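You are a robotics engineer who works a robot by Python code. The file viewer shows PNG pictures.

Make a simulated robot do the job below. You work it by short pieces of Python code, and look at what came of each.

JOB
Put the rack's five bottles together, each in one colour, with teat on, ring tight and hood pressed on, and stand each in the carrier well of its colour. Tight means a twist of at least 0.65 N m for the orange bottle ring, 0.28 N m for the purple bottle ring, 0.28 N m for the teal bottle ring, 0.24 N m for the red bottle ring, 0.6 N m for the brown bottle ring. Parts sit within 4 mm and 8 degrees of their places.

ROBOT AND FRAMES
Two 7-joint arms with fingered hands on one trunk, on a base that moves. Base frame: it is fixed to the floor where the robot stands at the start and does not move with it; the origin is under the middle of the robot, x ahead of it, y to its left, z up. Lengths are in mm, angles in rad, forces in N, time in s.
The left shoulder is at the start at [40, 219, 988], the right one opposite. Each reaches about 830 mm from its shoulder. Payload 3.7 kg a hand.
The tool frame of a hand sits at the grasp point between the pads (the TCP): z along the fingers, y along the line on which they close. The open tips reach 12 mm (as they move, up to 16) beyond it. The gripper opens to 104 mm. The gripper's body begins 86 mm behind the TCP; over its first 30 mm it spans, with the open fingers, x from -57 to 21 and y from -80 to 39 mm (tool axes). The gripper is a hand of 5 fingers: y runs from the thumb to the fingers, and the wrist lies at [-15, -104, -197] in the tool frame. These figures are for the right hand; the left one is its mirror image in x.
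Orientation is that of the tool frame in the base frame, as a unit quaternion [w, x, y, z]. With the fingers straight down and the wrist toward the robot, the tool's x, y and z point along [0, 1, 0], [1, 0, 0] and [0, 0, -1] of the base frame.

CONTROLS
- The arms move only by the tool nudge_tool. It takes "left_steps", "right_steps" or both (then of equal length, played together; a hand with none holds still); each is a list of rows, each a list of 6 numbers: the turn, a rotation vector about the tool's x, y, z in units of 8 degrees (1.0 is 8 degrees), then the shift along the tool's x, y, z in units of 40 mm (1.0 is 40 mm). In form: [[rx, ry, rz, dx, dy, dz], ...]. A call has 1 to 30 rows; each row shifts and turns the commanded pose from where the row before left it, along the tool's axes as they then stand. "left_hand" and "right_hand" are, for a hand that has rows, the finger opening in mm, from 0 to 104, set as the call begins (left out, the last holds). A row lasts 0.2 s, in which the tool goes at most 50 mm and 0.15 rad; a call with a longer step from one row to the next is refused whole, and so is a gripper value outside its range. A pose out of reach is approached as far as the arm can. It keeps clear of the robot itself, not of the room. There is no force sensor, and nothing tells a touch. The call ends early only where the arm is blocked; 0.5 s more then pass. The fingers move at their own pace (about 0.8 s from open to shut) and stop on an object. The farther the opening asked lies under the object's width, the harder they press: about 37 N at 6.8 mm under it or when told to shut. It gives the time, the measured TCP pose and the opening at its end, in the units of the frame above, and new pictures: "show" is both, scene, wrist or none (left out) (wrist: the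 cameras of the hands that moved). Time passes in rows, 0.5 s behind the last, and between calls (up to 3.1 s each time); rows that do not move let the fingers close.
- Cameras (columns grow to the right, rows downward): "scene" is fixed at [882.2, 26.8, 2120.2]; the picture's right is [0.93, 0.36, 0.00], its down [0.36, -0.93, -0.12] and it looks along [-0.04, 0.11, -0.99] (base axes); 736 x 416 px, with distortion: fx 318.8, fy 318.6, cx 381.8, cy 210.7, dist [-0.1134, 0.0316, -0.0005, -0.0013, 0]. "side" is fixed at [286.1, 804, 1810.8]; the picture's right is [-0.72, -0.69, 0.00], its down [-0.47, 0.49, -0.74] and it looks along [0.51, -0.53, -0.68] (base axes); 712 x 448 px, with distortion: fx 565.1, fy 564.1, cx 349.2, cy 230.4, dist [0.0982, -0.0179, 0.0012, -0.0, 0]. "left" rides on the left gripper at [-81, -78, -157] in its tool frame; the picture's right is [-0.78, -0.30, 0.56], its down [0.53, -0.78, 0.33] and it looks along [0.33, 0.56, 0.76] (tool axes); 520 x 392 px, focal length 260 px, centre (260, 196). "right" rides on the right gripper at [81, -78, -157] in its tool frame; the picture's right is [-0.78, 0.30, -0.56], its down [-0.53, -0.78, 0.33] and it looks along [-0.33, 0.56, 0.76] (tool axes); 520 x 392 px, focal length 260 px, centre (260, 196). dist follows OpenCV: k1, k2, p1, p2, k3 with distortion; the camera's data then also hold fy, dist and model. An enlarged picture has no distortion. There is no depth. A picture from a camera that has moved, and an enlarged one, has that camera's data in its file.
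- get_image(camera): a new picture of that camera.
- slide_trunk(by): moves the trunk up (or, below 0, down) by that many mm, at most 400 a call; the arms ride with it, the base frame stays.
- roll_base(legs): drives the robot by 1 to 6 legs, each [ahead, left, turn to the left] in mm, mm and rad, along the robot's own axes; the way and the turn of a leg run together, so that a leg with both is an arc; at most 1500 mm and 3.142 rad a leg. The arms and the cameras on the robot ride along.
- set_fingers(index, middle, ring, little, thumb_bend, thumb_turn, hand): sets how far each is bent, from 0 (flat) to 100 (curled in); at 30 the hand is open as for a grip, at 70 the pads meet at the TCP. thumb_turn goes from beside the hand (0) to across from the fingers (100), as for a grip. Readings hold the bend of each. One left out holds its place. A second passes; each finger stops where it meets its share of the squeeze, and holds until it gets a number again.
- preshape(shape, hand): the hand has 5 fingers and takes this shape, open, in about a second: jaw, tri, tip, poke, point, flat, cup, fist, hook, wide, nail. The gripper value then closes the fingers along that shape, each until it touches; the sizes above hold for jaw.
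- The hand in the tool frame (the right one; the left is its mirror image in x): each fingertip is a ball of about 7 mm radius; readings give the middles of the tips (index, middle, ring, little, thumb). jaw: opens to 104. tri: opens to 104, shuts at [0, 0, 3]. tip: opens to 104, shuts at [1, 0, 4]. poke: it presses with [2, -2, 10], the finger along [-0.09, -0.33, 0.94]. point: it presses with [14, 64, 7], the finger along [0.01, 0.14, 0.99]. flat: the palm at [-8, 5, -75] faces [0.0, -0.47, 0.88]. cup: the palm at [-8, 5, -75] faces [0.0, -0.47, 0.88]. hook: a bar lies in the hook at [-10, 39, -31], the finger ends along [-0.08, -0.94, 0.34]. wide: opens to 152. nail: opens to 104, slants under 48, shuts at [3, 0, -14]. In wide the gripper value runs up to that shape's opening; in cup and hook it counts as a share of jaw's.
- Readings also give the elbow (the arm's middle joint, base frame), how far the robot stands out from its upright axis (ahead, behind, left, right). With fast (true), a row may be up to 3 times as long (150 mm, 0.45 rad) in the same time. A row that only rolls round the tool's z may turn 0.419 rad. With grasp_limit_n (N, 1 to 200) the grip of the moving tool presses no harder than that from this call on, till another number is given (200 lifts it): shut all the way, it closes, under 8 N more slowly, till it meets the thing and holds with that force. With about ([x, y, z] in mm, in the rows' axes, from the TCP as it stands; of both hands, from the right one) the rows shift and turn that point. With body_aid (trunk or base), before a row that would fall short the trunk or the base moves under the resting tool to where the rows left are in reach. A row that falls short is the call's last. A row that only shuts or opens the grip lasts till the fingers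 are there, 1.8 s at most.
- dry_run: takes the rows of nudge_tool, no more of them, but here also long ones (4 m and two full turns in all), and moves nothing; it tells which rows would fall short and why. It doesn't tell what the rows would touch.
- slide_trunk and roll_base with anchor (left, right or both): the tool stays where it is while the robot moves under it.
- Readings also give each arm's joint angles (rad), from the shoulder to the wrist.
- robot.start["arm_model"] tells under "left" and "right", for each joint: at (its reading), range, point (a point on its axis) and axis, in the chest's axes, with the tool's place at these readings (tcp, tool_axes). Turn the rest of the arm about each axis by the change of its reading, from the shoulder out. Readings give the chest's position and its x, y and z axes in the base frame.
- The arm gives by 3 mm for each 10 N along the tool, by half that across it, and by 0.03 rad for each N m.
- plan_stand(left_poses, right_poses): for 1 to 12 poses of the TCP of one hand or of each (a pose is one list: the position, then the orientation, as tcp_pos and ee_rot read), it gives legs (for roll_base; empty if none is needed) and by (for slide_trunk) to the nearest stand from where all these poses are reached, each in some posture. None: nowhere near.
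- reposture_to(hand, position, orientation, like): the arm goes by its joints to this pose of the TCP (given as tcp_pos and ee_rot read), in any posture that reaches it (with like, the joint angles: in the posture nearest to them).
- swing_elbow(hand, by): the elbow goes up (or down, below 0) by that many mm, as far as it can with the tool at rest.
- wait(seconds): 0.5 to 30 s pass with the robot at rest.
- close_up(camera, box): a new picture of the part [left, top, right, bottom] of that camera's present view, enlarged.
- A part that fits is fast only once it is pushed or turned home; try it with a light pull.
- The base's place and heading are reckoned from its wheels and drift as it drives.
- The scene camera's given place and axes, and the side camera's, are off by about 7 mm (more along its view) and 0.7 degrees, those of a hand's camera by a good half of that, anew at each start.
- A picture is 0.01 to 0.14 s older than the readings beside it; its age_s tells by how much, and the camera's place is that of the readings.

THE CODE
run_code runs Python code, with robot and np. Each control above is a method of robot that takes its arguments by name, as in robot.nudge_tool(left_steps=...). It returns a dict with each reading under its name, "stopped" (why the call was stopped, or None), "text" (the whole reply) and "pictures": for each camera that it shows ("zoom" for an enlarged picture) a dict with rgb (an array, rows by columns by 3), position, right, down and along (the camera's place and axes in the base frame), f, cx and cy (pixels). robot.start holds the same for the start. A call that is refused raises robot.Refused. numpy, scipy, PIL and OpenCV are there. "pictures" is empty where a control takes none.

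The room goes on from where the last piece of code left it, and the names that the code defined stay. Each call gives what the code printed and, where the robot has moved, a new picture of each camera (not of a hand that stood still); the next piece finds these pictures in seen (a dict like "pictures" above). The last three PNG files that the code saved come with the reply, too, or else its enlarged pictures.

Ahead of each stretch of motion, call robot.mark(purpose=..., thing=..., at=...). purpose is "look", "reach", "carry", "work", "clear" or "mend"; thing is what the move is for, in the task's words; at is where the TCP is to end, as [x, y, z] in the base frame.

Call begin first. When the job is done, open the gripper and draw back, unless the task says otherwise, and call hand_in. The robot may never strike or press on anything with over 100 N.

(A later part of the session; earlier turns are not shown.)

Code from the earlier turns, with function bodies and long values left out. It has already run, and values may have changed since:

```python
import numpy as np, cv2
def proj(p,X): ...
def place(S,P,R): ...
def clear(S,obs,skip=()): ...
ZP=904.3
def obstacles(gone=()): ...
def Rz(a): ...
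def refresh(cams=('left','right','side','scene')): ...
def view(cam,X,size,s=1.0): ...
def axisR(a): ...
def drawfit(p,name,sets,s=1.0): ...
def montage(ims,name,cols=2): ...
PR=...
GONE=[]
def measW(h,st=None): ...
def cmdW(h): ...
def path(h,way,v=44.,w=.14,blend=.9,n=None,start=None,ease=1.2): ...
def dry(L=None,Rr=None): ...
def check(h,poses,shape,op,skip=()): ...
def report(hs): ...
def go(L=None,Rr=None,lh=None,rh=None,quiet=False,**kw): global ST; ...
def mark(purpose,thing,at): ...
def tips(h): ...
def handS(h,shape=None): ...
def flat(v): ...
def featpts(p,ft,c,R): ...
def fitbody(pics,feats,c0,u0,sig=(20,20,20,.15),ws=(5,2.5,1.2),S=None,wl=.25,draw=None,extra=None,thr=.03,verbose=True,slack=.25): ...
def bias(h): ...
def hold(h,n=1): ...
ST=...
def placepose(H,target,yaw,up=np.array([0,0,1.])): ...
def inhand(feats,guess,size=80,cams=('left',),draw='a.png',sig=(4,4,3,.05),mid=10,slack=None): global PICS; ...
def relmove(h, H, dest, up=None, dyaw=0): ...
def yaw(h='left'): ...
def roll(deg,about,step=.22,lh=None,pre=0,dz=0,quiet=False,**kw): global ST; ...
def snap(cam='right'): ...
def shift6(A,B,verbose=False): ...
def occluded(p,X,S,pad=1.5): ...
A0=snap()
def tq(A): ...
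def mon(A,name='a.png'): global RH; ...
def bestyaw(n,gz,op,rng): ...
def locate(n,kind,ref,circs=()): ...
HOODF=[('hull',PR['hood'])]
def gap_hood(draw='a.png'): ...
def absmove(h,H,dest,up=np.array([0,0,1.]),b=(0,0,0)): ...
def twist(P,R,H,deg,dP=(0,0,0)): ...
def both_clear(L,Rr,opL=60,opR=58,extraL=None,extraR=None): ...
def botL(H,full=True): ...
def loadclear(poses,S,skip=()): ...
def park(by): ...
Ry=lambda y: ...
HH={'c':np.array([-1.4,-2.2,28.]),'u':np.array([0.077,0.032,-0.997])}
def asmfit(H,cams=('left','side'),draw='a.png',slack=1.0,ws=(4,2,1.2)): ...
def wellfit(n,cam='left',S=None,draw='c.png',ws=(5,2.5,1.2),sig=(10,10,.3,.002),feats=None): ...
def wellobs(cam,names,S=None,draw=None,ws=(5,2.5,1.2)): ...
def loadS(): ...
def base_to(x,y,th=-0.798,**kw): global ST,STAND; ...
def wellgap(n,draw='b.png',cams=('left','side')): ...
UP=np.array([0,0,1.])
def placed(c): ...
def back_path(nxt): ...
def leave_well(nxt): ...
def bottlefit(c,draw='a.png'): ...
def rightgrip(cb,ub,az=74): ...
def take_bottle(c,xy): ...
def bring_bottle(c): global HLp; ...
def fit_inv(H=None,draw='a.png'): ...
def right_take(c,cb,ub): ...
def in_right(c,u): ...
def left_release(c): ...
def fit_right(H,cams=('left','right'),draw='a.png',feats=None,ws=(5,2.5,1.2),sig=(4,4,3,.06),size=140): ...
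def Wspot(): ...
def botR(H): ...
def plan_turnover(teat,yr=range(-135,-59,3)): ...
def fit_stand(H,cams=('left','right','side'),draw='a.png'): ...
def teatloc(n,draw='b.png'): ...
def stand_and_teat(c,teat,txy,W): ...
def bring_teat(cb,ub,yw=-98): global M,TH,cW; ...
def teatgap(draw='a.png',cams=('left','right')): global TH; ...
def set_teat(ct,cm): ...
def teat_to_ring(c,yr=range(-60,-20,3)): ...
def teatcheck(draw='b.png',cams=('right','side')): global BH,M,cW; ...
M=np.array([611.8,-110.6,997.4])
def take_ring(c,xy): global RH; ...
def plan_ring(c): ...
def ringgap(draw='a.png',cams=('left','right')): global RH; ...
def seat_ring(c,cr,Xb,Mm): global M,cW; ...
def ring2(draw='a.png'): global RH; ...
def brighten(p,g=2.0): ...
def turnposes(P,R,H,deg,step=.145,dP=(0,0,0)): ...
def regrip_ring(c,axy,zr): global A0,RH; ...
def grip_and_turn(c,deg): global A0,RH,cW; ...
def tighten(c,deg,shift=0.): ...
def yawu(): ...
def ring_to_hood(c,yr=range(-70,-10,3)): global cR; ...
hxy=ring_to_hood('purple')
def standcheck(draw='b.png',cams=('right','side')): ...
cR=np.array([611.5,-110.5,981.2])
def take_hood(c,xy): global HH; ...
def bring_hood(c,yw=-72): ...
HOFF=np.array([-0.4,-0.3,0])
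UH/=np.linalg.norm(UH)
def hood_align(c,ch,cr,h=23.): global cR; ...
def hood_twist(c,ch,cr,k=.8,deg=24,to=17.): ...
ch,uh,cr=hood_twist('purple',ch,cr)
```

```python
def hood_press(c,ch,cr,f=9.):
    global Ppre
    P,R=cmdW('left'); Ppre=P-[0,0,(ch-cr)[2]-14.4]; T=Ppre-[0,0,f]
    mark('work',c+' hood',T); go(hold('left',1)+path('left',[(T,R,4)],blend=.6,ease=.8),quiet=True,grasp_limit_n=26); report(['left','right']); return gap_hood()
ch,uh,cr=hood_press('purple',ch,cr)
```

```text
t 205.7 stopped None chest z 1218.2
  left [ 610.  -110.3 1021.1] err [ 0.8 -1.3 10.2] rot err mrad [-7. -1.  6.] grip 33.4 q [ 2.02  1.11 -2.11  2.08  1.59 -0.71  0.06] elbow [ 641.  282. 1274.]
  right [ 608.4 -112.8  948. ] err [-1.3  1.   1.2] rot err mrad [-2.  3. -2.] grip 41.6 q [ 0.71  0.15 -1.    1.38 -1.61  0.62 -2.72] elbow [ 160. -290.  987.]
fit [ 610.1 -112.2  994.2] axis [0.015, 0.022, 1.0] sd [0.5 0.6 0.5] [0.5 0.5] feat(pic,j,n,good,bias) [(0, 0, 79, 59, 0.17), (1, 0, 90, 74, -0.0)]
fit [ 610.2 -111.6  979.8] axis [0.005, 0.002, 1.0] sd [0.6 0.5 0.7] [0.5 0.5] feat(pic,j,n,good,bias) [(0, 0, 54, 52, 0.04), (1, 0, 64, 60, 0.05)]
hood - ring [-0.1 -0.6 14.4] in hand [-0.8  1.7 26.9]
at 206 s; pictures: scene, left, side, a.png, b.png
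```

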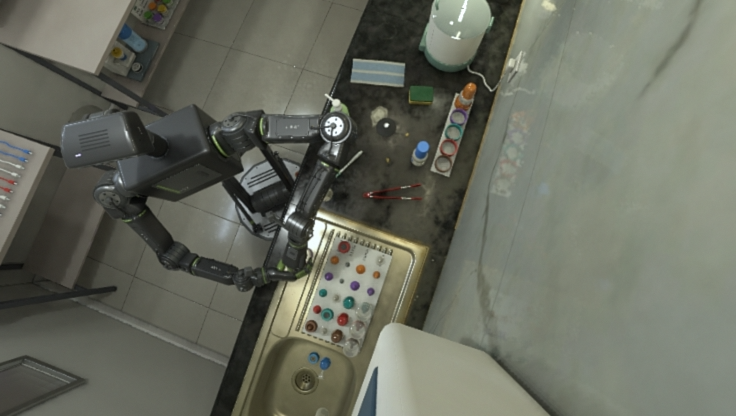

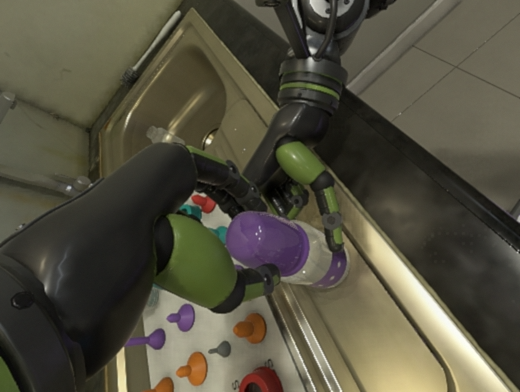

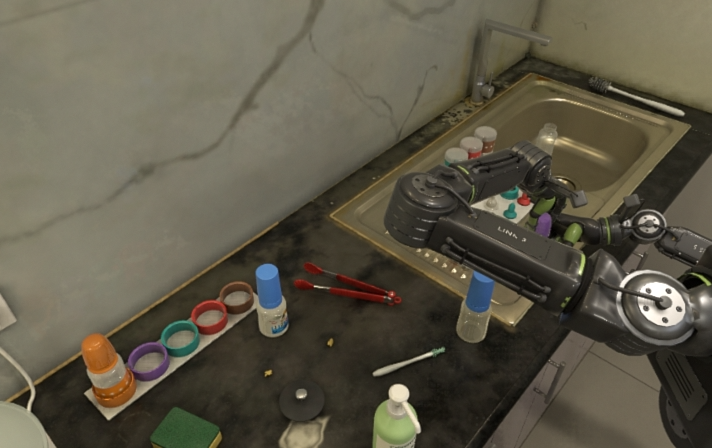

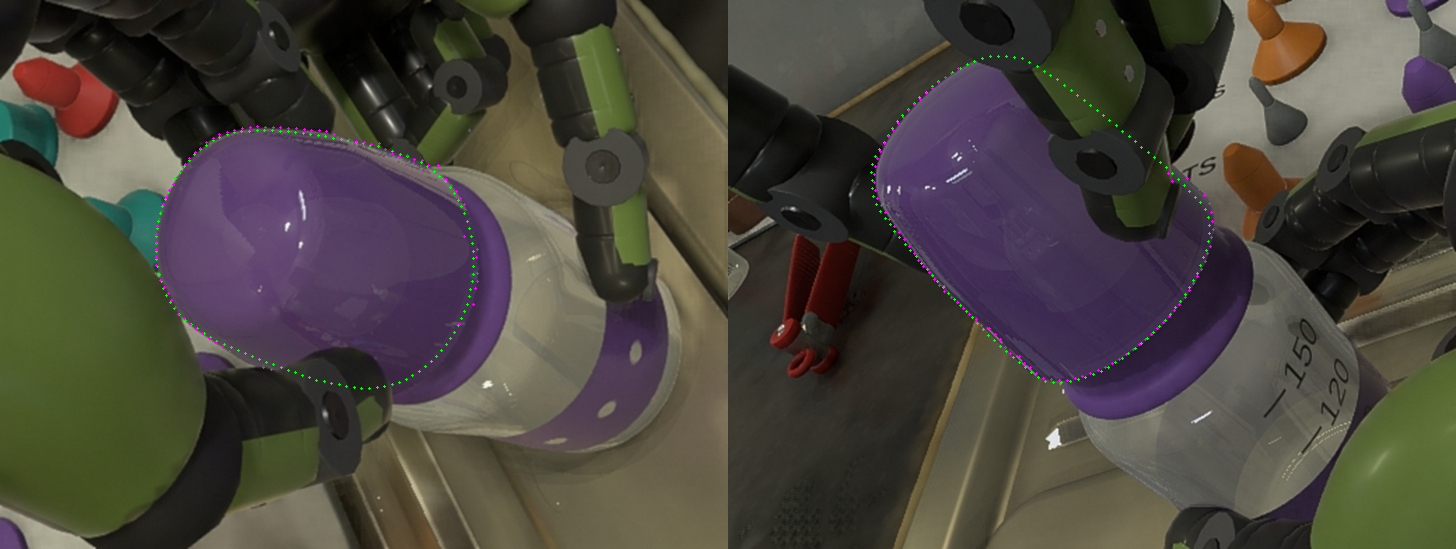

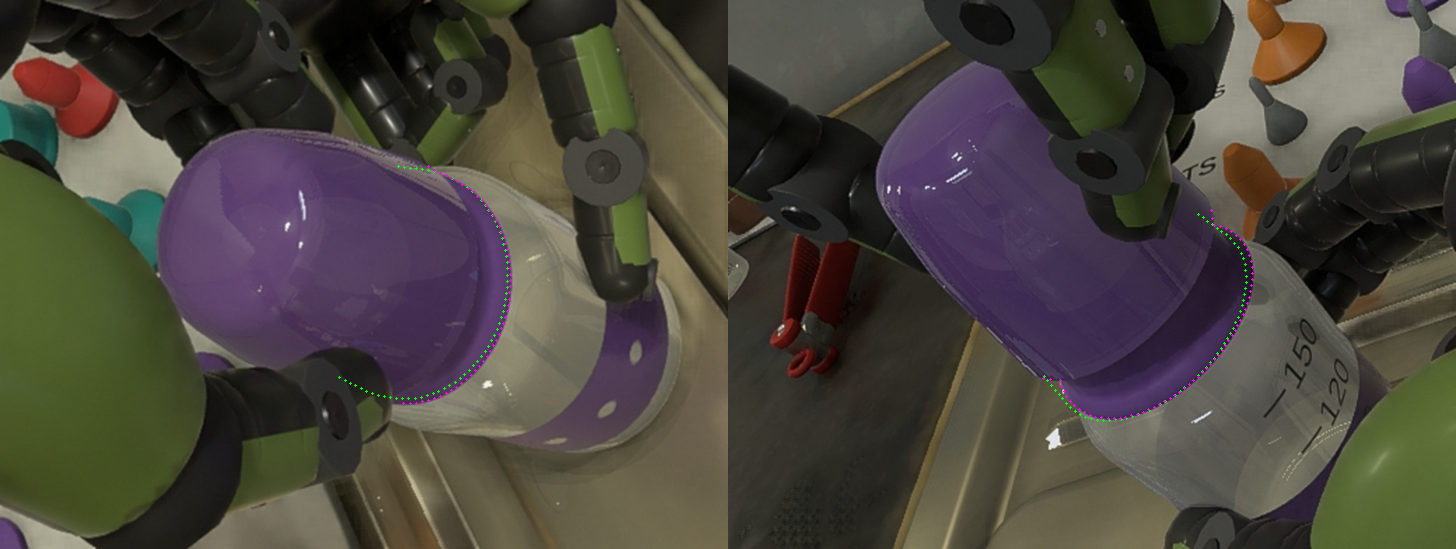

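```python
def hood_pull(c):
    P,R=cmdW('left'); T=Ppre+[0,0,4.5]; mark('work',c+' hood',T); go(path('left',[(T,R,7)]),quiet=True); report(['left','right']); return gap_hood()
ch,uh,cr=hood_pull('purple')
```

```text
t 207.0 stopped None chest z 1218.1
  left [ 609.8 -110.5 1024.1] err [ 0.6 -1.5 -0.3] rot err mrad [2. 4. 3.] grip 31.9 q [ 2.03  1.12 -2.1   2.09  1.6  -0.73  0.06] elbow [ 644.  282. 1279.]
  right [ 608.  -112.6  947.9] err [-1.7  1.2  1.1] rot err mrad [-3. -2.  4.] grip 41.6 q [ 0.71  0.15 -1.    1.39 -1.61  0.62 -2.72] elbow [ 160. -290.  987.]
fit [ 609.7 -111.4  997.1] axis [-0.008, 0.019, 1.0] sd [0.5 0.6 0.5] [0.5 0.4] feat(pic,j,n,good,bias) [(0, 0, 79, 60, 0.13), (1, 0, 90, 74, 0.03)]
fit [ 610.8 -110.6  981.2] axis [0.003, 0.002, 1.0] sd [0.6 0.5 0.7] [0.5 0.5] feat(pic,j,n,good,bias) [(0, 0, 52, 52, 0.03), (1, 0, 64, 57, 0.03)]
hood - ring [-1.1 -0.8 15.9] in hand [-0.9  0.9 27. ]
at 207 s; pictures: scene, left, side, a.png, b.png
```

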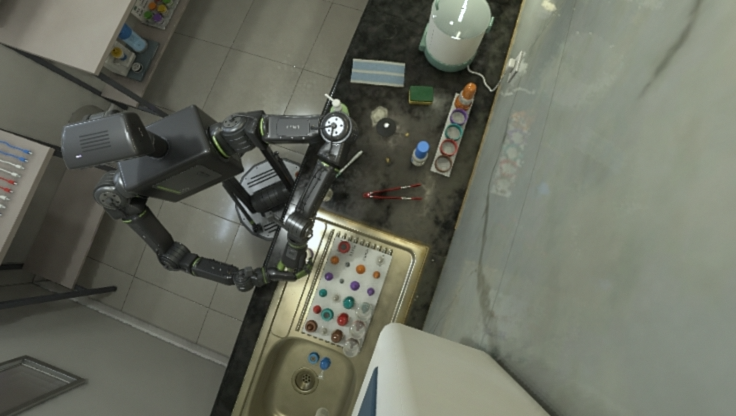

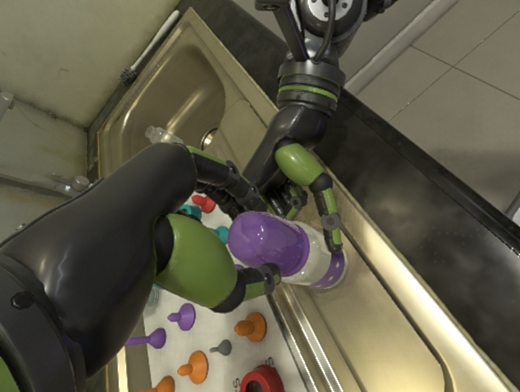

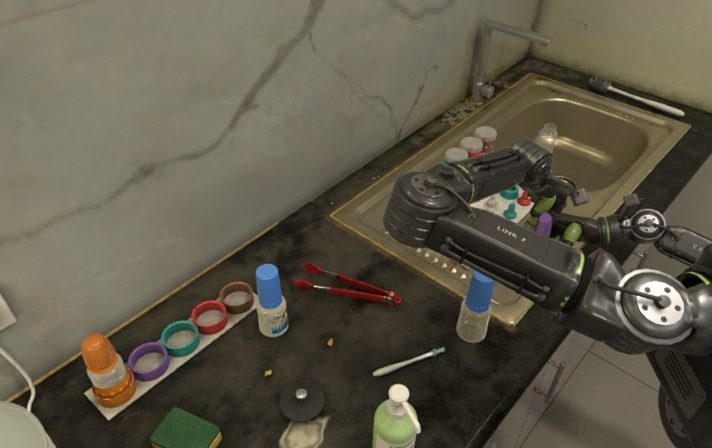

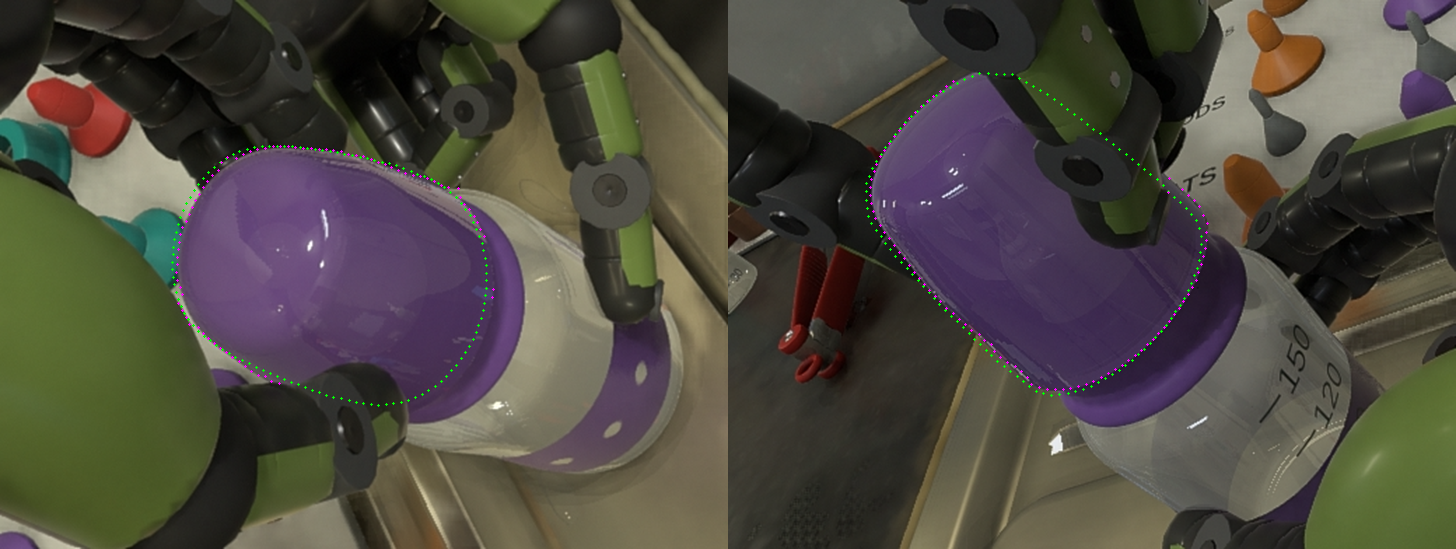

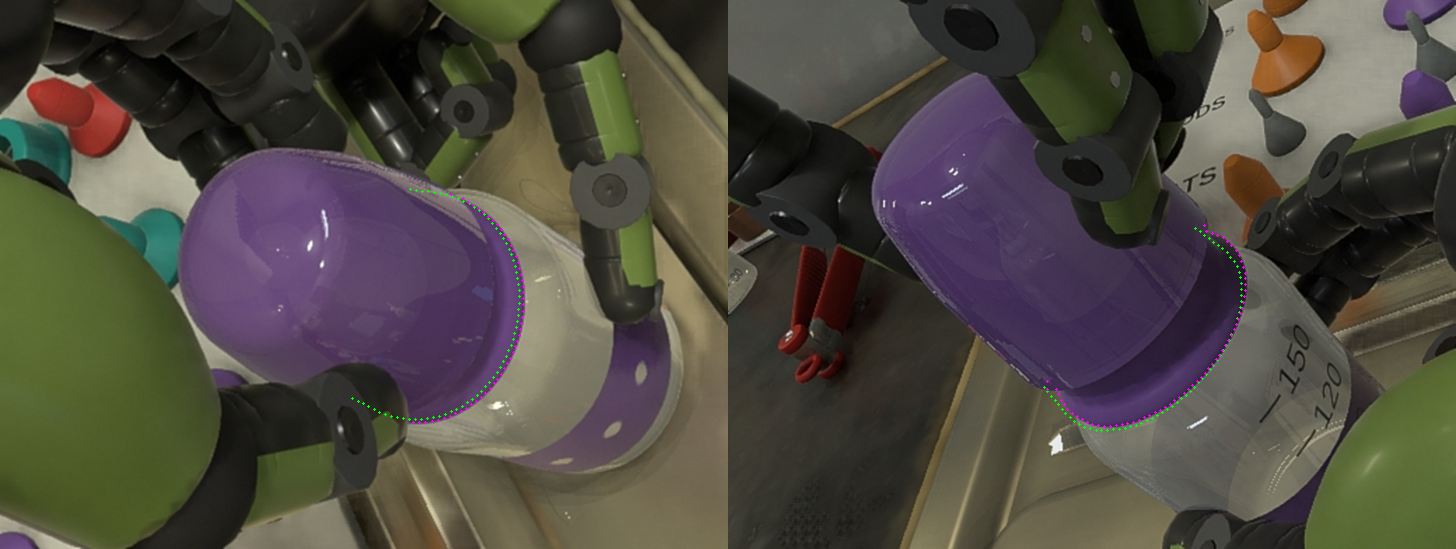

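```python
def gap_each(cr,draw='a.png',g0=14.4,cams=('left','right'),fresh=True):
    if fresh: refresh(cams)
    S=np.vstack([handS('left'),handS('right')]); ims=[]; A=[]; B=[]
    for cam in cams:
        p=view(cam,cr+[0,0,25],105,1.4); E=np.stack([p['right'],p['down']],1); v=cr-p['position']; v/=np.linalg.norm(v)
        def fit2(ft,c,S,tilt):
            stay=lambda cc,R:[(cc-c)@v/.05]
            return fitbody([p],ft,c,UP,sig=(5,5,5,tilt),S=S,ws=(3,1.5,1),slack=.01,extra=stay,verbose=False)
        S2=np.vstack([S,[[*(cr+UP*(g0+z)),22] for z in (14,20,26)]])
        c1,u1=fit2([('hull',PR['ring'],(-1,6))],cr,S2,.001); c2,u2=fit2(HOODF,c1+UP*g0,S,.01)
        d=c2-c1-UP*g0; up=UP-v*(UP@v); side=np.cross(v,UP); side/=np.linalg.norm(side)
        print(cam,'gap if coaxial %.2f'%(g0+d@up/(up@up)),'sideways %.2f'%(d@side))
        A+=[up/np.linalg.norm(up),side]; B+=[d@A[-2],d@side]
        ims.append(drawfit(p,None,[(proj(p,featpts(p,HOODF[0],c2,axisR(u2))[0]@axisR(u2).T+c2),(0,255,0)),(proj(p,featpts(p,('hull',PR['ring'],(-1,6)),c1,np.eye(3))[0]+c1),(0,255,255))]))
    d=np.linalg.lstsq(np.array(A),np.array(B),rcond=None)[0]+UP*g0; print('joint',d.round(2)); montage(ims,draw); return d
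gap_each(cr)
```

```text
left gap if coaxial 15.30 sideways 1.36
right gap if coaxial 15.26 sideways -0.99
joint [-1.63 -0.31 16.37]
at 207 s; pictures: a.png
```

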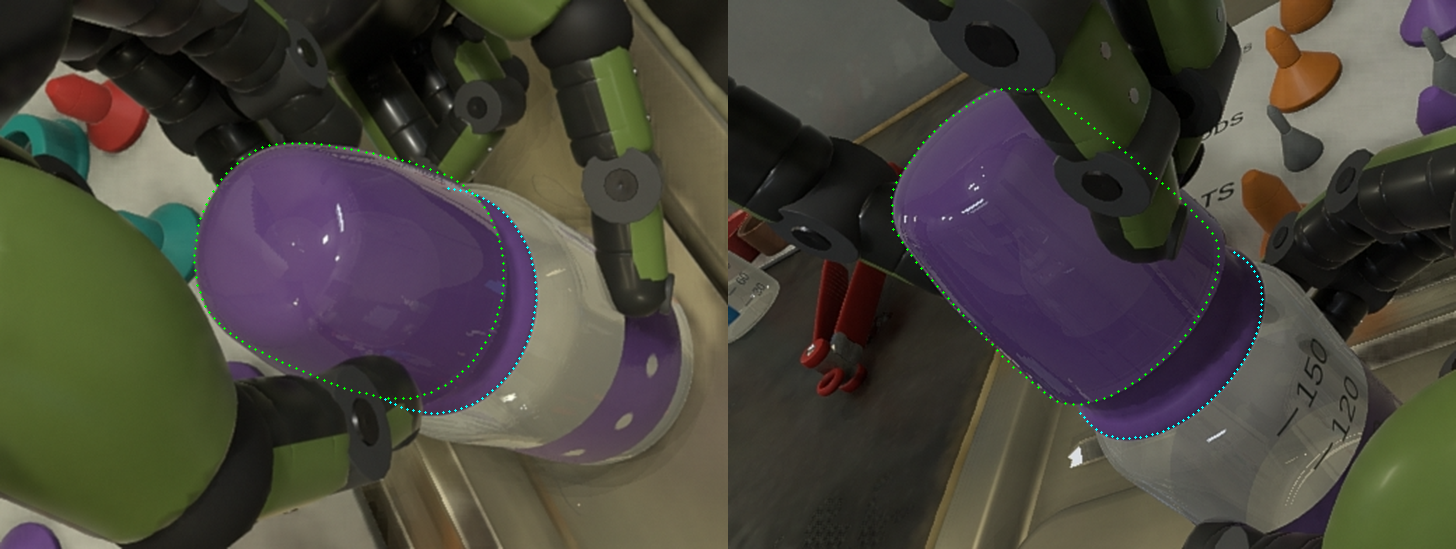

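```python
A1=snap(); print(shift6(A0,A1,True).round(2))
P,R=cmdW('left'); T=P+[0,0,3]; mark('work','purple hood',T); go(path('left',[(T,R,3)],blend=.6,ease=.8),quiet=True); report(['left','right'])
print(shift6(A1,snap(),True).round(2)); gap_each(cr)
```

```text
n 143 median res 0.26
[ 0.33 -1.66  7.37 -0.07  0.99  1.1 ]
t 207.9 stopped None chest z 1219.3
  left [ 610.4 -109.8 1031.2] err [ 1.2 -0.8  3.8] rot err mrad [-0.  0.  5.] grip 31.9 q [ 2.06  1.11 -2.12  2.09  1.63 -0.73  0.05] elbow [ 640.  282. 1285.]
  right [ 609.4 -113.4  947. ] err [-0.3  0.4  0.2] rot err mrad [2. 1. 3.] grip 41.8 q [ 0.71  0.15 -1.    1.38 -1.61  0.62 -2.72] elbow [ 160. -290.  987.]
n 165 median res 0.17
[ 0.12  2.06 -1.27 -0.26 -0.28 -1.29]
left gap if coaxial 23.99 sideways 1.58
right gap if coaxial 15.62 sideways -1.22
joint [-1.35 -2.02 18.87]
at 208 s; pictures: scene, left, side, a.png
```

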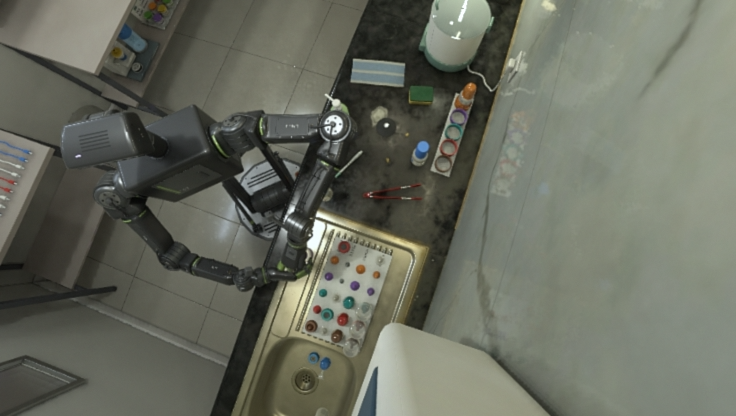

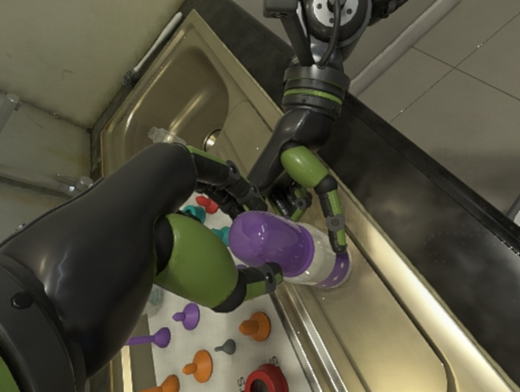

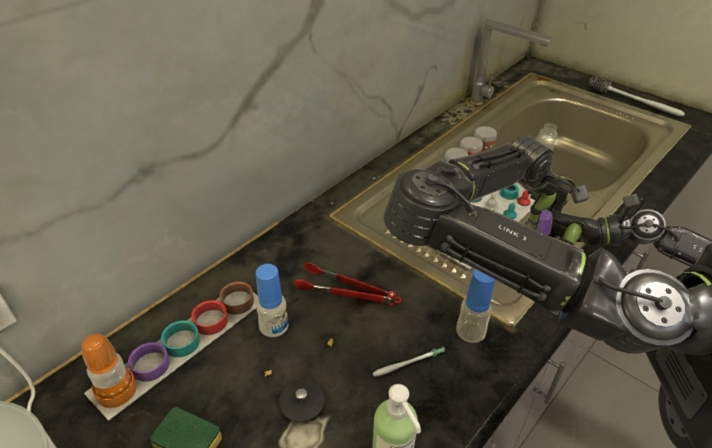

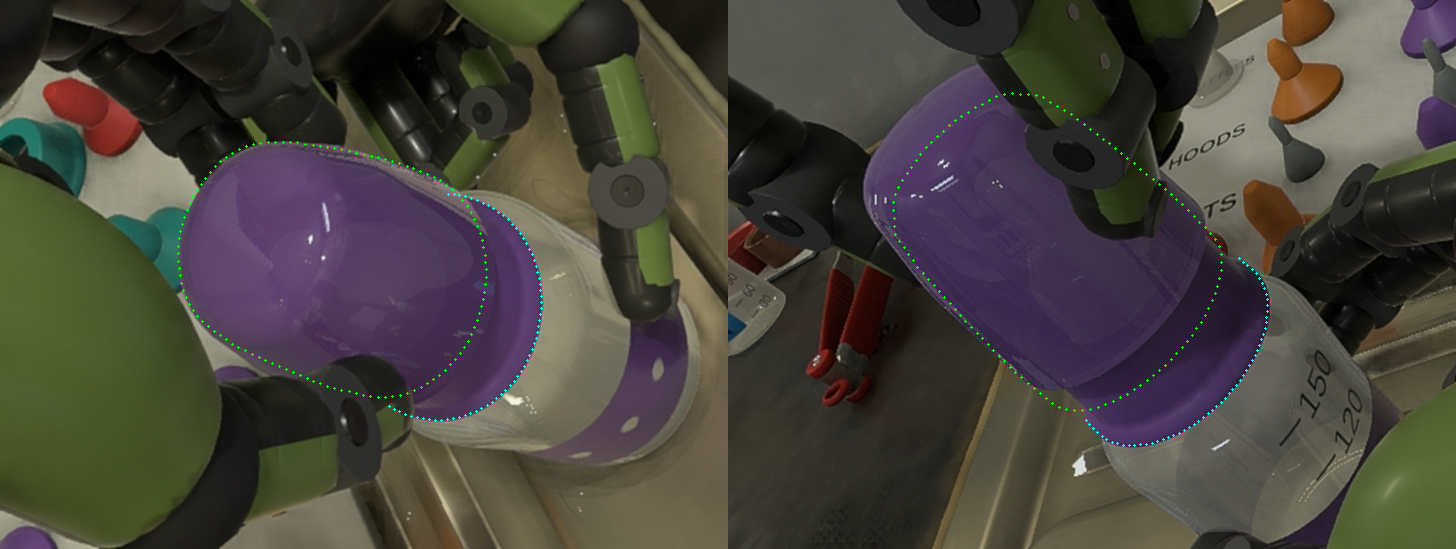

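```python
ch,uh,cr=gap_hood(); gap_each(cr,'c.png',g0=(ch-cr)[2])
```

```text
fit [ 610.  -109.9 1002. ] axis [-0.009, 0.011, 1.0] sd [0.5 0.6 0.4] [0.5 0.4] feat(pic,j,n,good,bias) [(0, 0, 86, 66, 0.06), (1, 0, 92, 77, 0.0)]
fit [ 611.  -109.8  979.2] axis [0.004, 0.0, 1.0] sd [0.5 0.5 0.7] [0.5 0.5] feat(pic,j,n,good,bias) [(0, 0, 58, 57, 0.03), (1, 0, 65, 56, 0.0)]
hood - ring [-0.9 -0.1 22.8] in hand [-1.5  0.1 29.2]
left gap if coaxial 21.72 sideways 1.08
right gap if coaxial 22.52 sideways -1.02
joint [-1.48  0.01 23.31]
at 208 s; pictures: a.png, b.png, c.png
```

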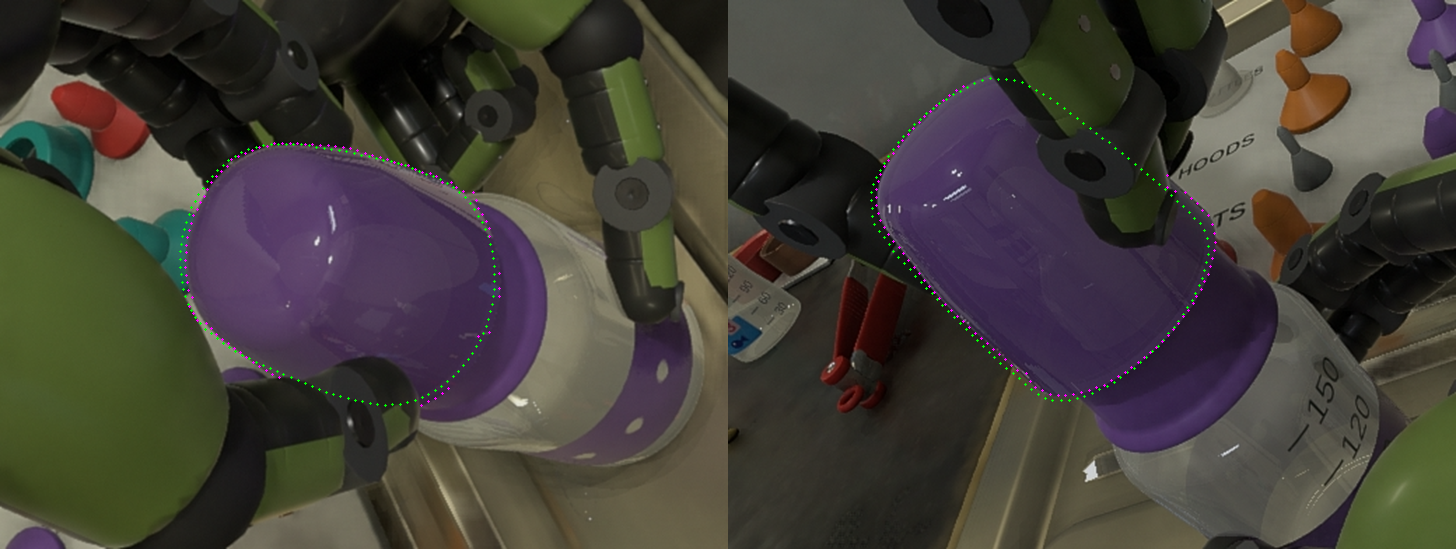

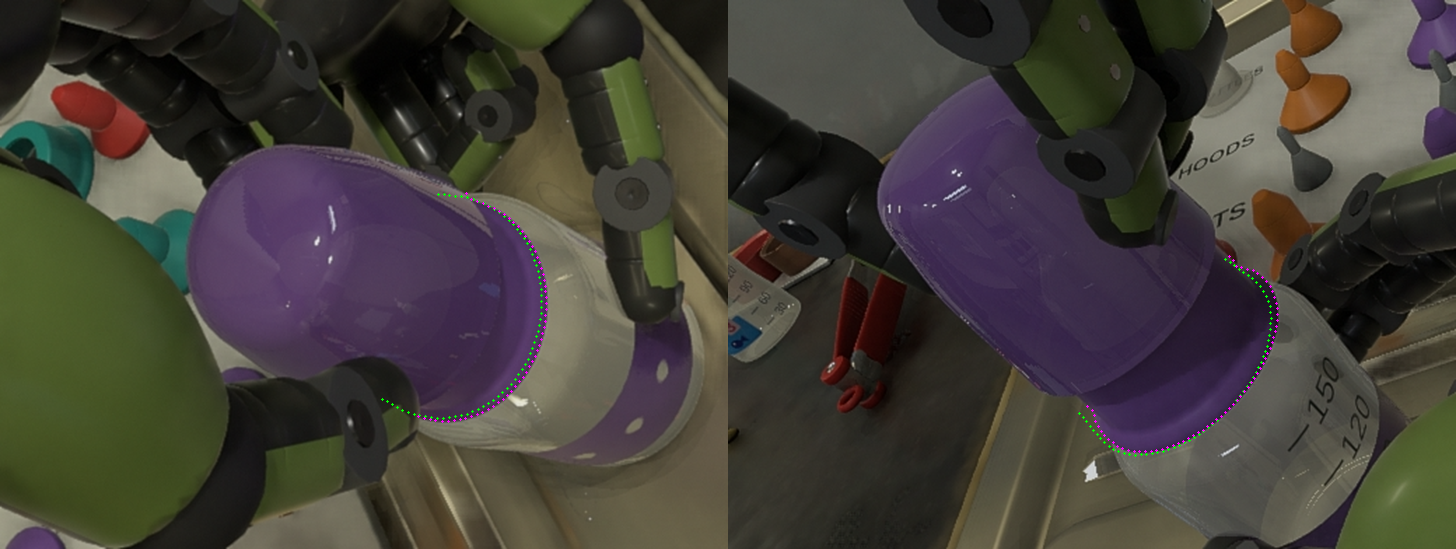

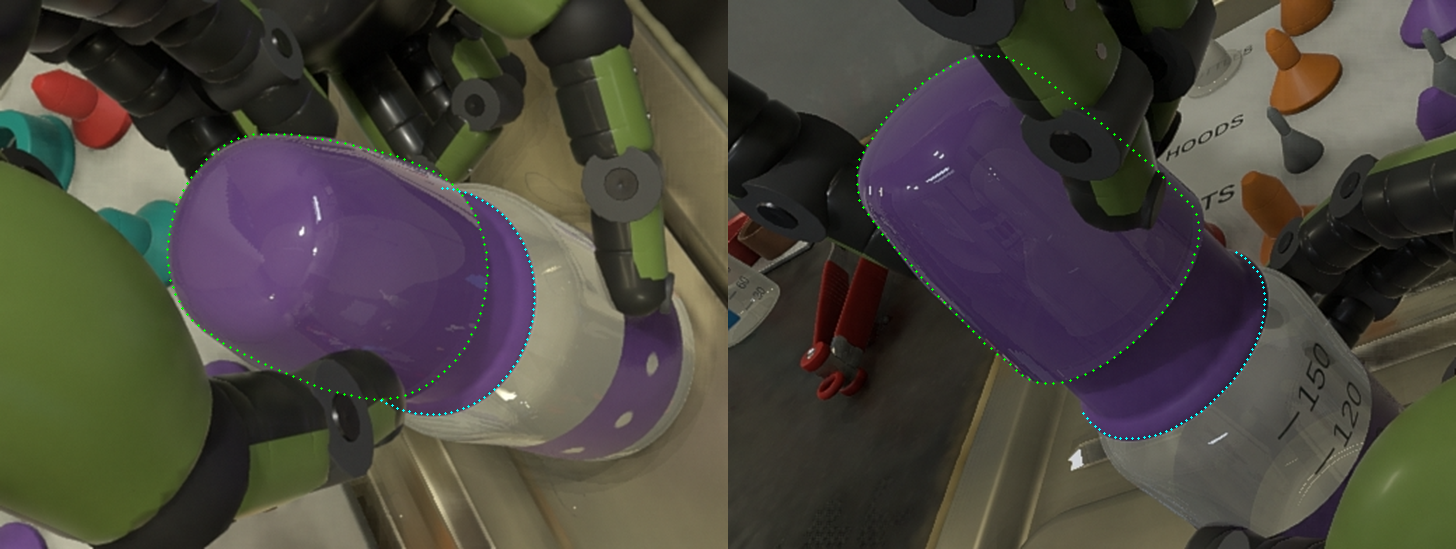

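```python
ch,uh,cr=hood_twist('purple',ch,cr,deg=16)
```

```text
t 209.8 stopped None chest z 1219.2
  left [ 611.  -109.2 1024.3] err [1.4 0.1 2.7] rot err mrad [-2.  6. -1.] grip 33.6 q [ 1.95  1.11 -2.02  1.97  1.93 -0.78 -0.48] elbow [ 648.  276. 1269.]
  right [ 609.3 -113.6  946.6] err [-0.4  0.2 -0.2] rot err mrad [-1.  3.  1.] grip 41.8 q [ 0.71  0.15 -1.    1.38 -1.61  0.62 -2.72] elbow [ 160. -290.  987.]
fit [ 609.9 -110.7  996.2] axis [-0.006, 0.027, 1.0] sd [0.5 0.7 0.6] [0.6 0.4] feat(pic,j,n,good,bias) [(0, 0, 81, 62, 0.16), (1, 0, 78, 60, 0.0)]
fit [ 610.2 -110.9  980.2] axis [0.005, 0.002, 1.0] sd [0.5 0.5 0.7] [0.5 0.5] feat(pic,j,n,good,bias) [(0, 0, 55, 54, 0.02), (1, 0, 65, 61, -0.03)]
hood - ring [-0.3  0.2 16. ] in hand [-1.5  1.6 28.1]
at 210 s; pictures: scene, left, side, a.png, b.png
```

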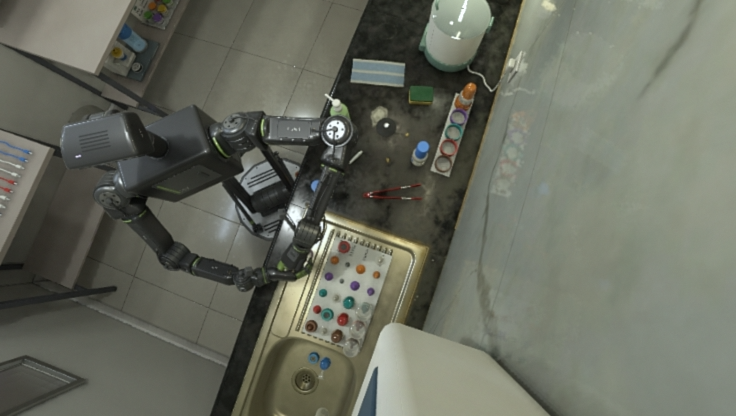

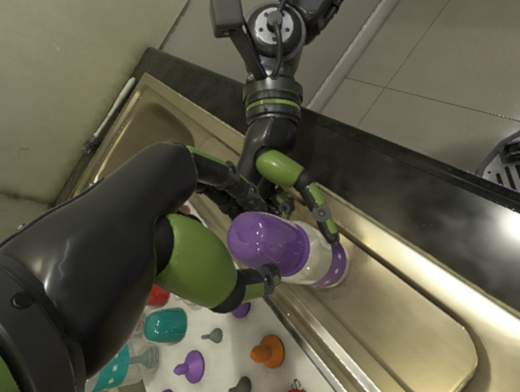

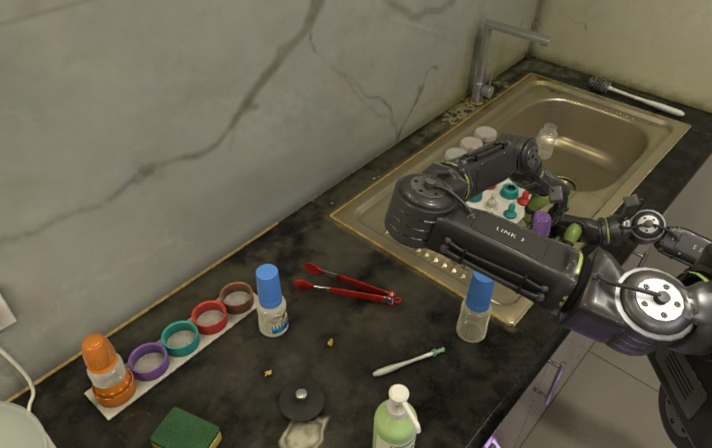

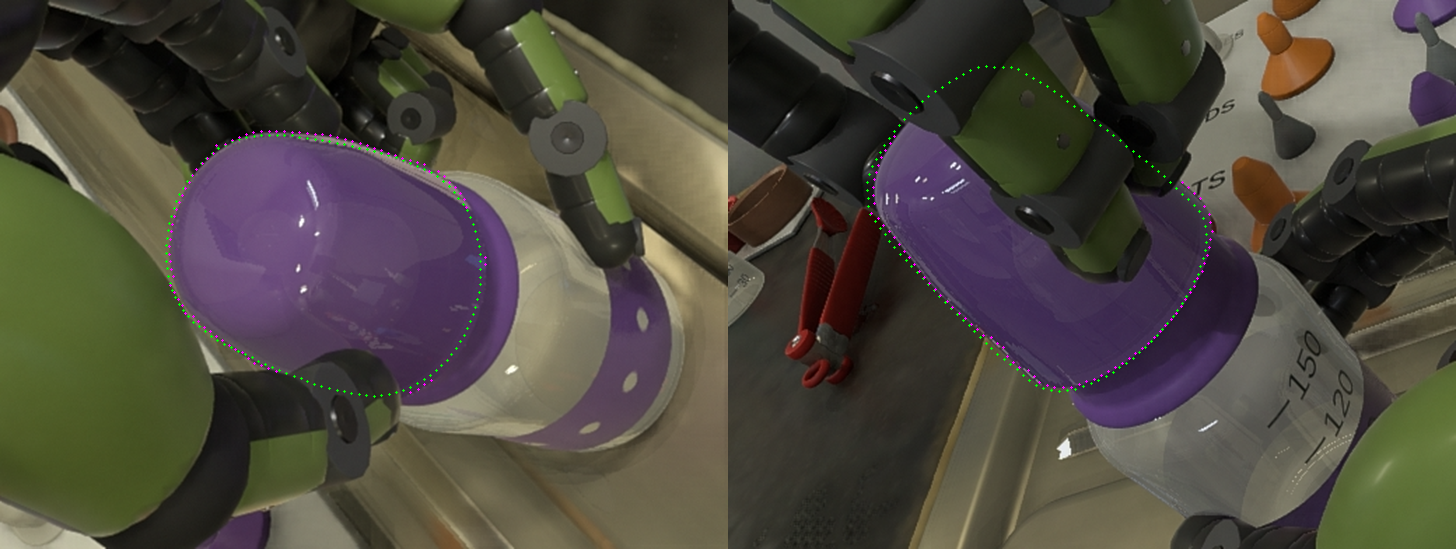

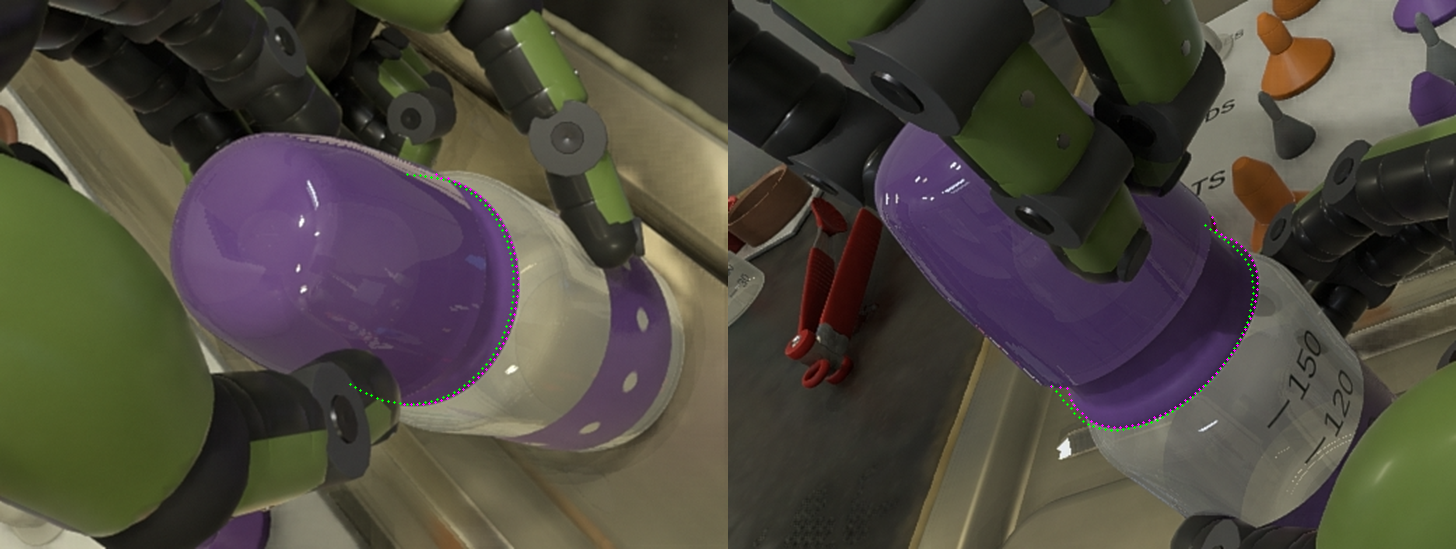

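```python
A1=snap(); g_pre=gap_each(cr,'c.png',g0=16)
ch,uh,cr=hood_press('purple',ch,cr,12.5); g_press=gap_each(cr,'c.png'); print(shift6(A1,snap()).round(2))
def hood_pull(c,up=1.5):
    P,R=cmdW('left'); T=Ppre+[0,0,up]; mark('work',c+' hood',T); go(path('left',[(T,R,7)]),quiet=True); report(['left','right']); r=gap_hood(); gap_each(r[2],'c.png'); print('right gives',shift6(A1,snap()).round(2)); return r
ch,uh,cr=hood_pull('purple')
```

```text
left gap if coaxial 15.04 sideways 0.45
right gap if coaxial 16.11 sideways -0.78
joint [-0.7   0.46 16.23]
t 211.2 stopped None chest z 1218.5
  left [ 610.7 -112.  1020.9] err [ 1.1 -2.7 13.4] rot err mrad [-9. -1.  1.] grip 33.1 q [ 1.93  1.1  -2.02  1.97  1.92 -0.77 -0.48] elbow [ 647.  271. 1271.]
  right [ 608.5 -113.9  946.3] err [-1.2 -0.1 -0.5] rot err mrad [-1.  3.  1.] grip 41.8 q [ 0.71  0.14 -1.    1.37 -1.61  0.62 -2.73] elbow [ 160. -289.  987.]
fit [ 609.9 -110.7  994.6] axis [0.008, 0.028, 1.0] sd [0.5 0.6 0.5] [0.6 0.4] feat(pic,j,n,good,bias) [(0, 0, 82, 63, 0.09), (1, 0, 79, 60, 0.11)]
fit [ 610.4 -109.6  979.7] axis [0.004, -0.0, 1.0] sd [0.5 0.5 0.7] [0.5 0.5] feat(pic,j,n,good,bias) [(0, 0, 56, 54, 0.03), (1, 0, 65, 60, 0.06)]
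hood - ring [-0.5 -1.1 14.9] in hand [-2.4 -1.1 26.2]
left gap if coaxial 15.59 sideways 0.77
right gap if coaxial 14.77 sideways -0.38
joint [-0.78 -0.34 15.42]
[-0.78  0.76 -0.33 -0.51 -0.02  0.24]
t 212.4 stopped None chest z 1216.3
  left [ 610.  -109.6 1022.9] err [ 0.4 -0.3  1.4] rot err mrad [-1.  1. -1.] grip 32.7 q [ 1.98  1.1  -2.06  1.98  1.94 -0.78 -0.48] elbow [ 645.  274. 1271.]
  right [ 608.9 -112.7  947.6] err [-0.8  1.1  0.8] rot err mrad [ 1. -1.  2.] grip 41.8 q [ 0.72  0.15 -1.    1.39 -1.62  0.62 -2.71] elbow [ 160. -292.  986.]
fit [ 609.1 -109.4  995.8] axis [0.006, 0.026, 1.0] sd [0.5 0.6 0.5] [0.6 0.4] feat(pic,j,n,good,bias) [(0, 0, 81, 66, 0.09), (1, 0, 78, 63, 0.02)]
fit [ 609.7 -109.2  980.7] axis [0.002, 0.003, 1.0] sd [0.5 0.5 0.7] [0.5 0.5] feat(pic,j,n,good,bias) [(0, 0, 54, 52, 0.02), (1, 0, 64, 61, 0.04)]
hood - ring [-0.6 -0.2 15.1] in hand [-1.9  0.  27. ]
left gap if coaxial 14.82 sideways 0.82
right gap if coaxial 14.78 sideways -0.47
joint [-0.85 -0.11 15.26]
right gives [ 0.26 -0.62  1.86  0.01  0.73  0.45]
at 212 s; pictures: scene, side, a.png, b.png, c.png
```

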